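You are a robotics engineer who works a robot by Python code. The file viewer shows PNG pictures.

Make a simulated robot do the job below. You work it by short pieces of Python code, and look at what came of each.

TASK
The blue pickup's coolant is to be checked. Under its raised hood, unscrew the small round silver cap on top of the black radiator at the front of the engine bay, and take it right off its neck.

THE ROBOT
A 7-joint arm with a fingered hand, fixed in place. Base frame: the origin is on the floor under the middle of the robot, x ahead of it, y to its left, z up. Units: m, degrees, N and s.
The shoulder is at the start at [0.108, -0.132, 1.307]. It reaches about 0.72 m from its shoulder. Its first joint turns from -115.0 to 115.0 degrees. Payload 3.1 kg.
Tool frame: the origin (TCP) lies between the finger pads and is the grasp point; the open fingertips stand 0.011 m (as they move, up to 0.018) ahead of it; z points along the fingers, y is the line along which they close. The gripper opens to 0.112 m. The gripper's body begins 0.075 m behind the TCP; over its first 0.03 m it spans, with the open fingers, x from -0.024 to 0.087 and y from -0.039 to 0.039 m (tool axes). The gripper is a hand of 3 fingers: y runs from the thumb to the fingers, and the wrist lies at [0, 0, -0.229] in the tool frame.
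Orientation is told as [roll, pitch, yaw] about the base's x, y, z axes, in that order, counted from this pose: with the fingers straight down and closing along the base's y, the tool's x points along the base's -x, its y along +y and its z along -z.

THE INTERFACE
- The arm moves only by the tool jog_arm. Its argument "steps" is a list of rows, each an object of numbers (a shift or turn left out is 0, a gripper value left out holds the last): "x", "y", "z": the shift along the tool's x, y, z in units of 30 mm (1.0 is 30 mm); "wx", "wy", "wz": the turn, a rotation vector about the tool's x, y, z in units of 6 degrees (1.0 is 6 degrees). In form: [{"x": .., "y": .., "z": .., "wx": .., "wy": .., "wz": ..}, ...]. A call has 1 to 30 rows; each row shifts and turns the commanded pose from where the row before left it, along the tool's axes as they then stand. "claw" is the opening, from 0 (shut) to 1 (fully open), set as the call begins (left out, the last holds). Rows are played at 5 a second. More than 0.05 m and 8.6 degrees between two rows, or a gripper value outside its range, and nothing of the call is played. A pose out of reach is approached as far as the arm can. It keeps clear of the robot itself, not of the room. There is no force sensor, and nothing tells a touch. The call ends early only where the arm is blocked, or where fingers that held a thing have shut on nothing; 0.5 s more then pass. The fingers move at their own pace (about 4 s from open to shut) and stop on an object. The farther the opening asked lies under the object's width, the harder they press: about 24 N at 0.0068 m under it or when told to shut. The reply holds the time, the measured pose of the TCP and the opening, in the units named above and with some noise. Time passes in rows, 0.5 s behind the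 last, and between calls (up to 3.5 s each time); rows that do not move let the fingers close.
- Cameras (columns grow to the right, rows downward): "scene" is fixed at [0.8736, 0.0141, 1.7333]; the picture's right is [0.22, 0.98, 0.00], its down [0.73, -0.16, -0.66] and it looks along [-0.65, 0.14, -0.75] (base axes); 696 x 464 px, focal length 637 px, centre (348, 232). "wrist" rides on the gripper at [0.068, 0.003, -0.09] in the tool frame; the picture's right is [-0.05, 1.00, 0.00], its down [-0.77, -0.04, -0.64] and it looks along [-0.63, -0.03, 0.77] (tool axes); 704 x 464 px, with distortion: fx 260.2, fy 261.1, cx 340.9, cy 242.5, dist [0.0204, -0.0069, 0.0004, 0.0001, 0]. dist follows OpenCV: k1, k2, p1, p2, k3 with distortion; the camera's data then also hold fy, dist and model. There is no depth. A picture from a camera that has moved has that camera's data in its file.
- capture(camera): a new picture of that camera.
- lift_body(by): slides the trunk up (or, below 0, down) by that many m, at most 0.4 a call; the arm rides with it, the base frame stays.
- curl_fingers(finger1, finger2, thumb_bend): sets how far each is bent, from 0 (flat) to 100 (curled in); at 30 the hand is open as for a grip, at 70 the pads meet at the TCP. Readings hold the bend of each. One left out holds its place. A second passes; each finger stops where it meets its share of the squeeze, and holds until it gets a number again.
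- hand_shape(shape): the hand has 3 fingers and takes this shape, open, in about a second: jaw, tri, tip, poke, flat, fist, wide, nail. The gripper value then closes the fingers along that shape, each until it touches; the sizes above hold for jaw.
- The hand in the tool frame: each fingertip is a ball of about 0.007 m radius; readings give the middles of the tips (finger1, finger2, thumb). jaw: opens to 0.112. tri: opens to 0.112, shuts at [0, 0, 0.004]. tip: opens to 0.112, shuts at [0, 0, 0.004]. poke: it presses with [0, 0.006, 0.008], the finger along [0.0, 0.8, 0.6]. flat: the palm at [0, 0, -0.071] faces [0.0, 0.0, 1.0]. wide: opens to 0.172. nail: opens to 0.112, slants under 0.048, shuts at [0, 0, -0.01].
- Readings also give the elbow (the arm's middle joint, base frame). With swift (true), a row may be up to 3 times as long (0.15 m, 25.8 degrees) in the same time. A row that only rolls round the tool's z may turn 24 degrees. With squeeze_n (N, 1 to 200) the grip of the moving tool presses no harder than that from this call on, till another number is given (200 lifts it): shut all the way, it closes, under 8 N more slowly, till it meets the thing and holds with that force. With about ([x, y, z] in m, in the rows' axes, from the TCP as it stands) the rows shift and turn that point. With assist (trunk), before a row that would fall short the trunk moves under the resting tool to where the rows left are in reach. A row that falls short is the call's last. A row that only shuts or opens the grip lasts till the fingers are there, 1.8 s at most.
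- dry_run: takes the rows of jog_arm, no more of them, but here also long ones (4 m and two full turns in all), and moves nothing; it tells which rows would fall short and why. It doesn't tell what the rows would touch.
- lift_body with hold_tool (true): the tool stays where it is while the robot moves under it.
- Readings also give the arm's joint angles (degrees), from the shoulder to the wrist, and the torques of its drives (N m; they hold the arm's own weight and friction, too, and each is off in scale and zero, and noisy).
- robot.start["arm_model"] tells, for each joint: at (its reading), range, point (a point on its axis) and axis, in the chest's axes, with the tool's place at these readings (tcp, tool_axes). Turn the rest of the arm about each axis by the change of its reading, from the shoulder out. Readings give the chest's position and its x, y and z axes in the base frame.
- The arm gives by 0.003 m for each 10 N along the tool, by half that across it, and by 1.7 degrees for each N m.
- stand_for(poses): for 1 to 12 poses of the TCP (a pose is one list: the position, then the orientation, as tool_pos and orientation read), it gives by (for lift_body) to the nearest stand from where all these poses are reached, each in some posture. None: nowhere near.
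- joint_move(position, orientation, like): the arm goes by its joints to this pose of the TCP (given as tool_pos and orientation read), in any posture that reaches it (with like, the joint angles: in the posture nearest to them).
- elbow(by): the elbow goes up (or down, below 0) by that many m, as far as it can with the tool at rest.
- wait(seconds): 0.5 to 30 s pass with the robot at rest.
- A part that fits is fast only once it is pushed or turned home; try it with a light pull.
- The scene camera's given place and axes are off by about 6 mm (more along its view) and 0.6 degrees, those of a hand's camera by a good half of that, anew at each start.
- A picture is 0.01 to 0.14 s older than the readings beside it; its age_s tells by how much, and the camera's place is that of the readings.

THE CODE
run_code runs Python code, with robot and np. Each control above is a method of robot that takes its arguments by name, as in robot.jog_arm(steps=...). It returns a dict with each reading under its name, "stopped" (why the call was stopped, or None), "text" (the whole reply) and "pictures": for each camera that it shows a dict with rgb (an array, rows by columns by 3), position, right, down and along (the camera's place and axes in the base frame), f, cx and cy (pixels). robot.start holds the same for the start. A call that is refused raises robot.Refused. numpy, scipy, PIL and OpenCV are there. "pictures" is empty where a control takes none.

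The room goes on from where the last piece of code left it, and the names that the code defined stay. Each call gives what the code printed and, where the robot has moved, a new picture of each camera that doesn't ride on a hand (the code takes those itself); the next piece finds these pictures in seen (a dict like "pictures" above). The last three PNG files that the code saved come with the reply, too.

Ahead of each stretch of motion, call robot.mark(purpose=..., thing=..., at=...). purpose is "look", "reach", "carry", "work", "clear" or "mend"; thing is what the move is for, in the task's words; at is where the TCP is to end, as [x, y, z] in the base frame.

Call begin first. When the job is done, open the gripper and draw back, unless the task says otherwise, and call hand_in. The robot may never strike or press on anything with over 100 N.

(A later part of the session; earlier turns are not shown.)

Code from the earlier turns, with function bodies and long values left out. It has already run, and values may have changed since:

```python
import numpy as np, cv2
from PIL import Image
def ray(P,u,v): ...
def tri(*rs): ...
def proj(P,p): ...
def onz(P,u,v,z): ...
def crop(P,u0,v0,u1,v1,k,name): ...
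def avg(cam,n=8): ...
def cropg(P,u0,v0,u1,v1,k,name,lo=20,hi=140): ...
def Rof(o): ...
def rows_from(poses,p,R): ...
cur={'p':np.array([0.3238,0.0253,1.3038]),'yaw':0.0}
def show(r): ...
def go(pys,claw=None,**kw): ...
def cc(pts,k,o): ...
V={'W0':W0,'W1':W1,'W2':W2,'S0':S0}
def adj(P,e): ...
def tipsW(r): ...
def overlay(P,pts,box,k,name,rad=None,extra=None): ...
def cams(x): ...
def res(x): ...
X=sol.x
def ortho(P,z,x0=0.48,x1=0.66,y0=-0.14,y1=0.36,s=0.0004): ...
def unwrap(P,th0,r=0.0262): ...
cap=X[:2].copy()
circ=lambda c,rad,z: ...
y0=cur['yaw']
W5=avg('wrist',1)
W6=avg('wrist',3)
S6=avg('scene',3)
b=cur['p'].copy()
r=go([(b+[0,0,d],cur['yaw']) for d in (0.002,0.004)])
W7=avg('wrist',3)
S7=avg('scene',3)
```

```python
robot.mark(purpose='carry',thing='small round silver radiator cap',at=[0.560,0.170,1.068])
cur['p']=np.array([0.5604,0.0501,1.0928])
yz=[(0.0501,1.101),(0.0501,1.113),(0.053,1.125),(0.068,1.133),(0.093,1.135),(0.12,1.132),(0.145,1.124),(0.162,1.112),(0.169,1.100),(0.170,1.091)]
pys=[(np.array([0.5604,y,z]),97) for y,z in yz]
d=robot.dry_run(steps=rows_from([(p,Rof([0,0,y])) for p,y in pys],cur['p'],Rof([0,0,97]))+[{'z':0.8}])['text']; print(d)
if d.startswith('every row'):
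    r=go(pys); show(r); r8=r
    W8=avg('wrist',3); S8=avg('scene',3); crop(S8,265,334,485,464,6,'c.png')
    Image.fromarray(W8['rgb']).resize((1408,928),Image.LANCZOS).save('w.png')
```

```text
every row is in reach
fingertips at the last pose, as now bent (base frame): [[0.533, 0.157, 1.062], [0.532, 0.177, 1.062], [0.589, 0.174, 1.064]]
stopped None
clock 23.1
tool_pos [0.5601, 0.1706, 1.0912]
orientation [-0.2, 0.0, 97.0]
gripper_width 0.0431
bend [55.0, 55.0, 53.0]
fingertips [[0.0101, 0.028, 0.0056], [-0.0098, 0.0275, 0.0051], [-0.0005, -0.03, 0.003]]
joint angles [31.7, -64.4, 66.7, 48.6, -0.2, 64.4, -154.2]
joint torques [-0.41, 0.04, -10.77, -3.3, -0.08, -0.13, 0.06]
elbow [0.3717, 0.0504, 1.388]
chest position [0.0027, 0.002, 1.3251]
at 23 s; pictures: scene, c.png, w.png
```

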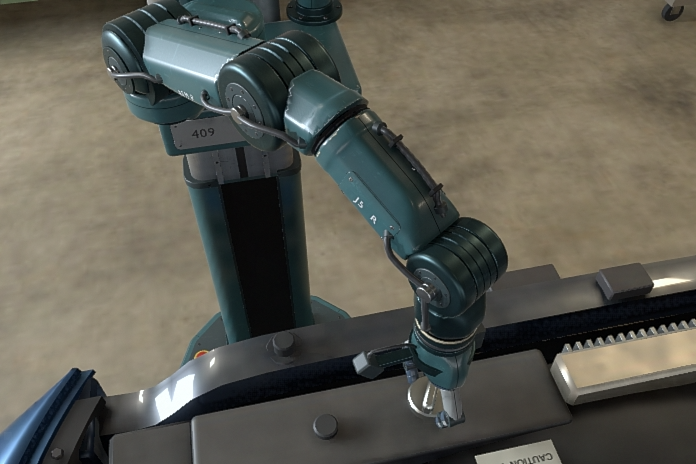

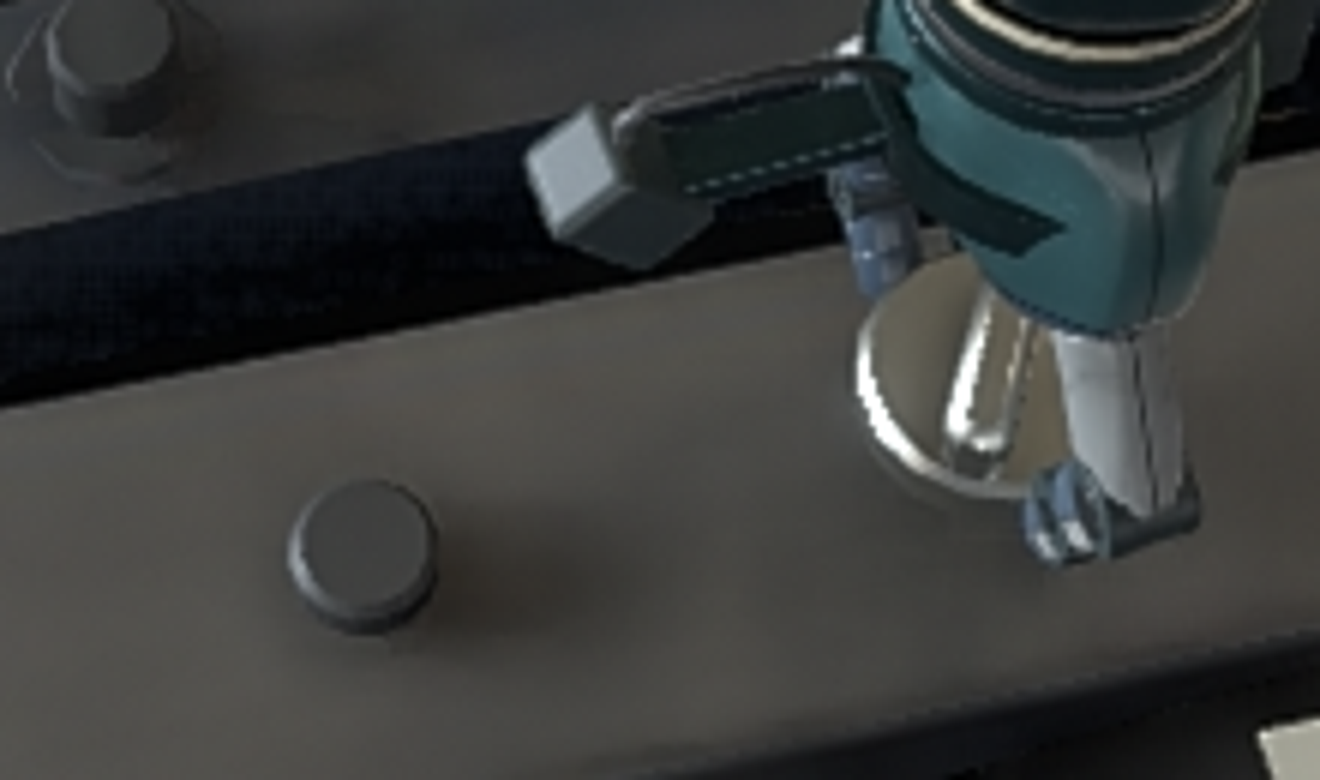

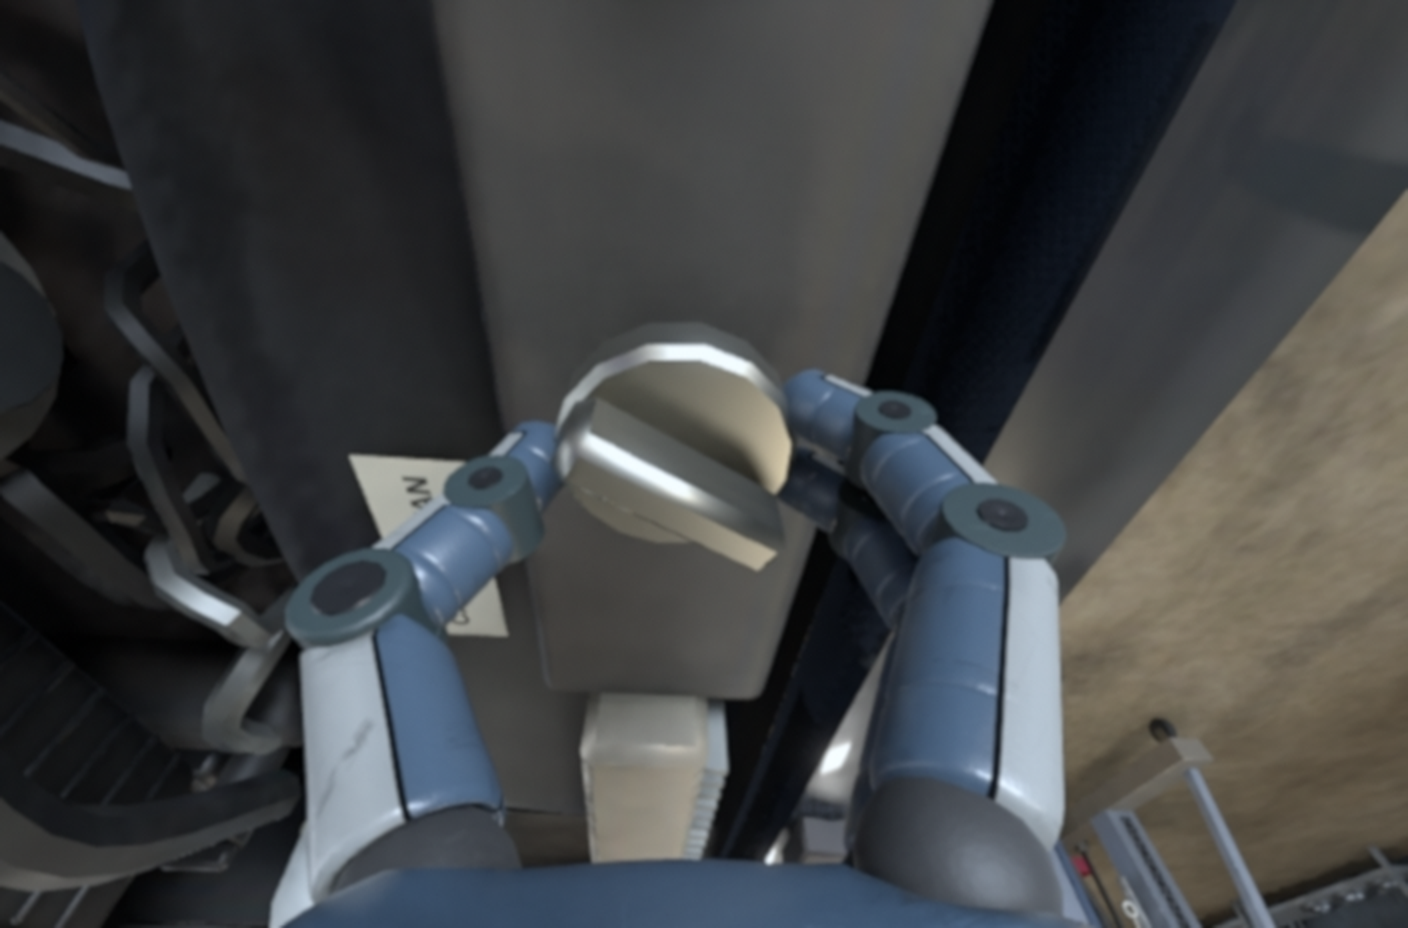

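```python
V.update(W5=W5,W6=W6,W8=W8,S8=S8); C=cams(X)
def prof(k,z,y0,y1):
    a=ortho(C[k],z,0.495,0.625,y0,y1,0.00025).astype(float).mean((1,2)); g=np.gradient(cv2.GaussianBlur(a[:,None],(0,0),2)[:,0])
    xs=0.495+0.00025*np.arange(len(a))
    return round(xs[20+np.argmax(g[20:110])],4),round(xs[410+np.argmin(g[410:500])],4)
for z in (1.052,1.055,1.058):
    print(z,{k:prof(k,z,*yy) for k,yy in dict(W0=(0.1,0.16),W1=(-0.04,0.0),W2=(0.09,0.13),W8=(0.10,0.14),S0=(0.1,0.16))})
# neck top and the cap's lower edge
for z in (1.066,1.07,1.074,1.078):
    print(z,'neck',onz(C['S8'],*cc([(367,543)],6,(265,334))[0],z),'cap lower edge r',np.linalg.norm(onz(C['W3'],*cc([(580,190)],6,(240,130))[0],z)[:2]-cap))
print('upper wall edge r',np.linalg.norm(onz(C['W3'],*cc([(585,257)],6,(240,130))[0],1.085)[:2]-cap))
```

```text
Traceback (most recent call last):
  File "code17", line 8, in <module>
    print(z,{k:prof(k,z,*yy) for k,yy in dict(W0=(0.1,0.16),W1=(-0.04,0.0),W2=(0.09,0.13),W8=(0.10,0.14),S0=(0.1,0.16))})
               ~~~~^^^^^^^^^
TypeError: prof() missing 1 required positional argument: 'y1'
at 23 s; pictures: none, as the robot has not moved
```

```python
def edges(k,z,ya,yb):
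    a=ortho(C[k],z,0.495,0.625,ya,yb,0.00025).astype(float).mean((1,2)); g=np.gradient(cv2.GaussianBlur(a[:,None],(0,0),2)[:,0])
    xs=0.495+0.00025*np.arange(len(a))
    return float(round(xs[20+np.argmax(g[20:110])],4)),float(round(xs[410+np.argmin(g[410:500])],4))
for z in (1.052,1.055,1.058):
    for k,ya,yb in [('W0',0.1,0.16),('W1',-0.04,0.0),('W2',0.09,0.13),('W8',0.10,0.14),('S0',0.1,0.16)]:
        print(z,k,edges(k,z,ya,yb))
for z in (1.066,1.07,1.074,1.078):
    u,v=cc([(367,543)],6,(265,334))[0]; u2,v2=cc([(580,190)],6,(240,130))[0]
    print(z,'neck',onz(C['S8'],u,v,z),'cap lower edge r',np.linalg.norm(onz(C['W3'],u2,v2,z)[:2]-cap))
u,v=cc([(585,257)],6,(240,130))[0]
print('upper wall edge r',np.linalg.norm(onz(C['W3'],u,v,1.085)[:2]-cap))
```

```text
1.052 W0 (0.517, 0.617)
1.052 W1 (0.5135, 0.6125)
1.052 W2 (0.5082, 0.611)
1.052 W8 (0.5085, 0.6092)
1.052 S0 (0.5082, 0.607)
1.055 W0 (0.5148, 0.6138)
1.055 W1 (0.513, 0.6108)
1.055 W2 (0.51, 0.6078)
1.055 W8 (0.5098, 0.6082)
1.055 S0 (0.51, 0.608)
1.058 W0 (0.5125, 0.6108)
1.058 W1 (0.5128, 0.6092)
1.058 W2 (0.5118, 0.608)
1.058 W8 (0.511, 0.607)
1.058 S0 (0.5115, 0.6092)
1.066 neck [0.5573 0.0509 1.066 ] cap lower edge r 0.02220056763679393
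1.07 neck [0.5592 0.0507 1.07  ] cap lower edge r 0.02385335300445388
1.074 neck [0.561  0.0505 1.074 ] cap lower edge r 0.025506411343028796
1.078 neck [0.5629 0.0502 1.078 ] cap lower edge r 0.027159692809933588
upper wall edge r 0.025911740081483028
at 23 s; pictures: none, as the robot has not moved
```

```python
robot.mark(purpose='carry',thing='small round silver radiator cap',at=[0.560,0.170,1.069])
r=go([(np.array([0.5604,0.17,z]),97) for z in (1.084,1.078,1.074,1.0715,1.070,1.069)]); show(r); r9=r
W9=avg('wrist',2); crop(W9,200,120,500,320,4,'b.png')
```

```text
stopped None
clock 24.3
tool_pos [0.5601, 0.1707, 1.0719]
orientation [-0.2, -0.1, 97.0]
gripper_width 0.0431
bend [55.0, 55.0, 53.0]
fingertips [[0.0099, 0.0281, 0.0045], [-0.0095, 0.027, 0.0043], [-0.0005, -0.03, 0.003]]
joint angles [32.3, -65.1, 70.2, 46.6, -0.1, 63.0, -154.2]
joint torques [-0.32, -1.12, -7.55, -1.61, 0.24, -0.18, 0.11]
elbow [0.3743, 0.0512, 1.3726]
chest position [0.0019, 0.0006, 1.3256]
at 24 s; pictures: scene, b.png
```

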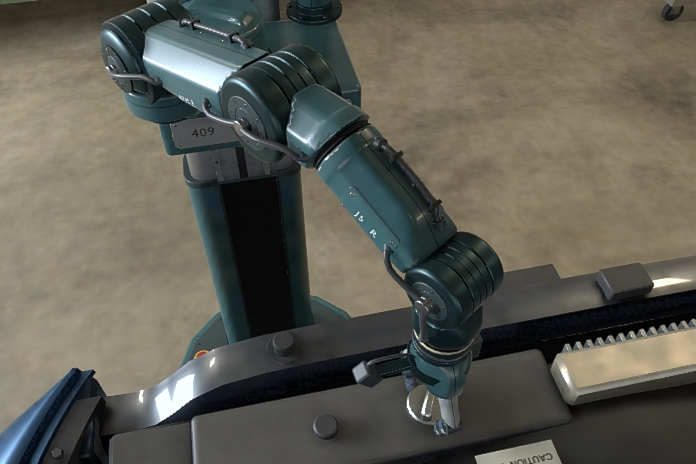

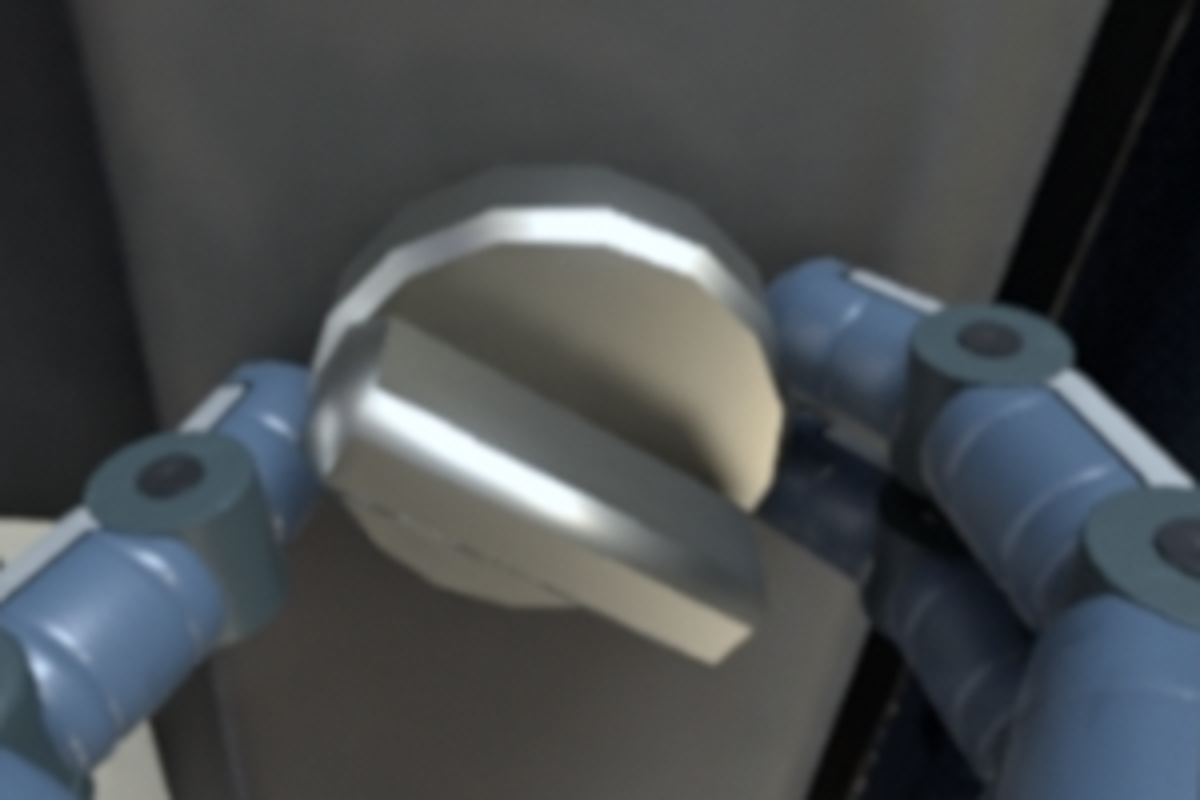

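```python
robot.mark(purpose='clear',thing='small round silver radiator cap',at=[0.44,0.15,1.25])
r=go([(np.array([0.5604,0.17,z]),97) for z in (1.0695,1.0705,1.0715,1.0725)],claw=0.72); show(r)
if r['gripper_width']>0.062:
    pts=[(0.5604,0.17,1.085),(0.5604,0.17,1.108),(0.558,0.17,1.138),(0.545,0.168,1.17),(0.52,0.163,1.2),(0.487,0.158,1.225),(0.457,0.153,1.242),(0.44,0.15,1.25)]
    r=go([(np.array(p),97) for p in pts],claw=1); show(r)
S10=avg('scene',2); crop(S10,265,334,485,464,6,'c.png'); W10=avg('wrist',2); Image.fromarray(W10['rgb']).resize((1408,928),Image.LANCZOS).save('w.png')
```

```text
stopped None
clock 26.6
tool_pos [0.5598, 0.1707, 1.0722]
orientation [0.1, 0.0, 97.2]
gripper_width 0.0723
bend [44.0, 44.0, 46.0]
fingertips [[0.0091, 0.0422, 0.0042], [-0.0099, 0.0435, 0.005], [0.0, -0.042, 0.0043]]
joint angles [32.2, -65.0, 70.0, 46.8, 0.0, 63.2, -154.3]
joint torques [0.26, -0.36, -10.78, -2.97, -0.15, -0.12, 0.07]
elbow [0.3743, 0.0512, 1.3726]
chest position [0.0014, 0.002, 1.3264]
stopped None
clock 28.9
tool_pos [0.438, 0.1499, 1.2501]
orientation [-0.1, 0.2, 97.0]
gripper_width 0.112
bend [30.0, 30.0, 30.0]
fingertips [[0.01, 0.0623, 0.0042], [-0.0095, 0.0628, 0.0054], [-0.0003, -0.0645, 0.0035]]
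joint angles [52.9, -94.7, 35.0, 68.5, -0.1, 76.5, -145.3]
joint torques [-0.39, 0.66, -8.65, -3.68, 0.01, 0.02, -0.02]
elbow [0.267, -0.0063, 1.5001]
chest position [0.0016, 0.0014, 1.3253]
at 29 s; pictures: scene, c.png, w.png
```

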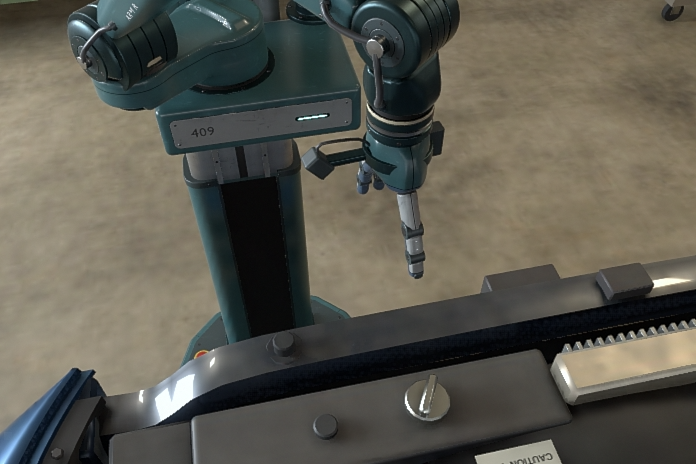

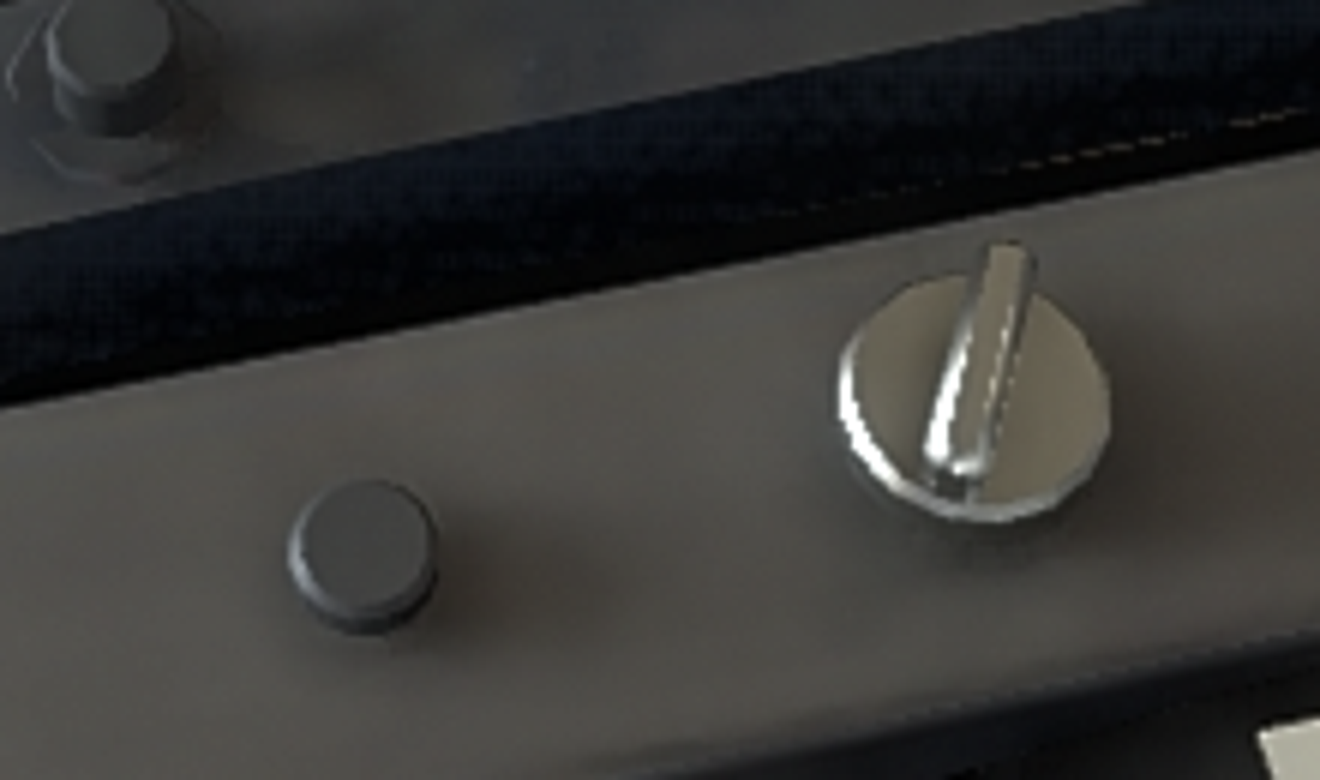

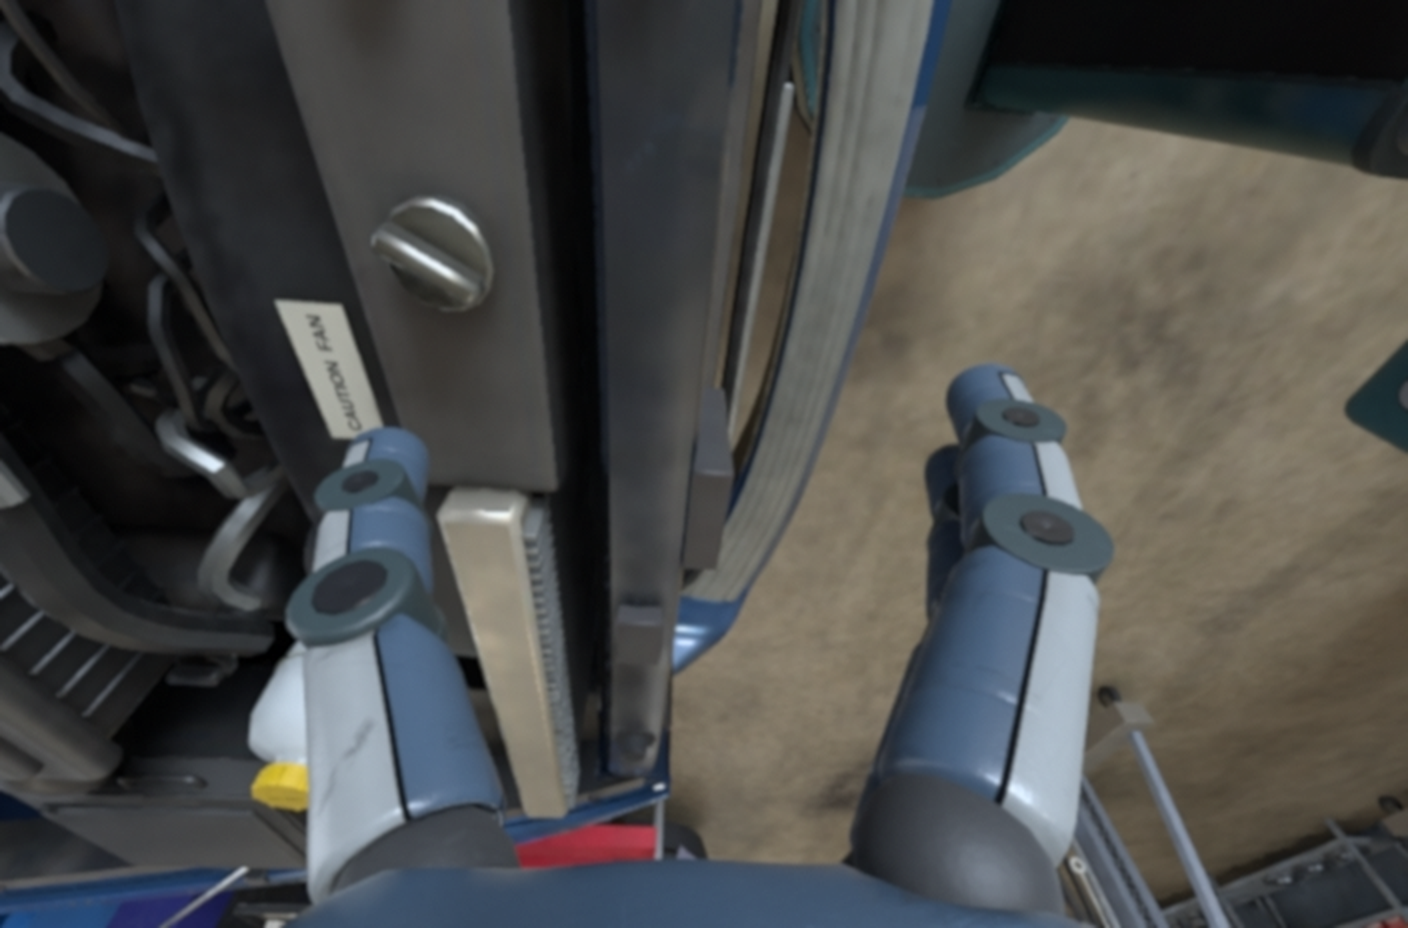

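Request:
hand_in()

```text
Handed in.
```

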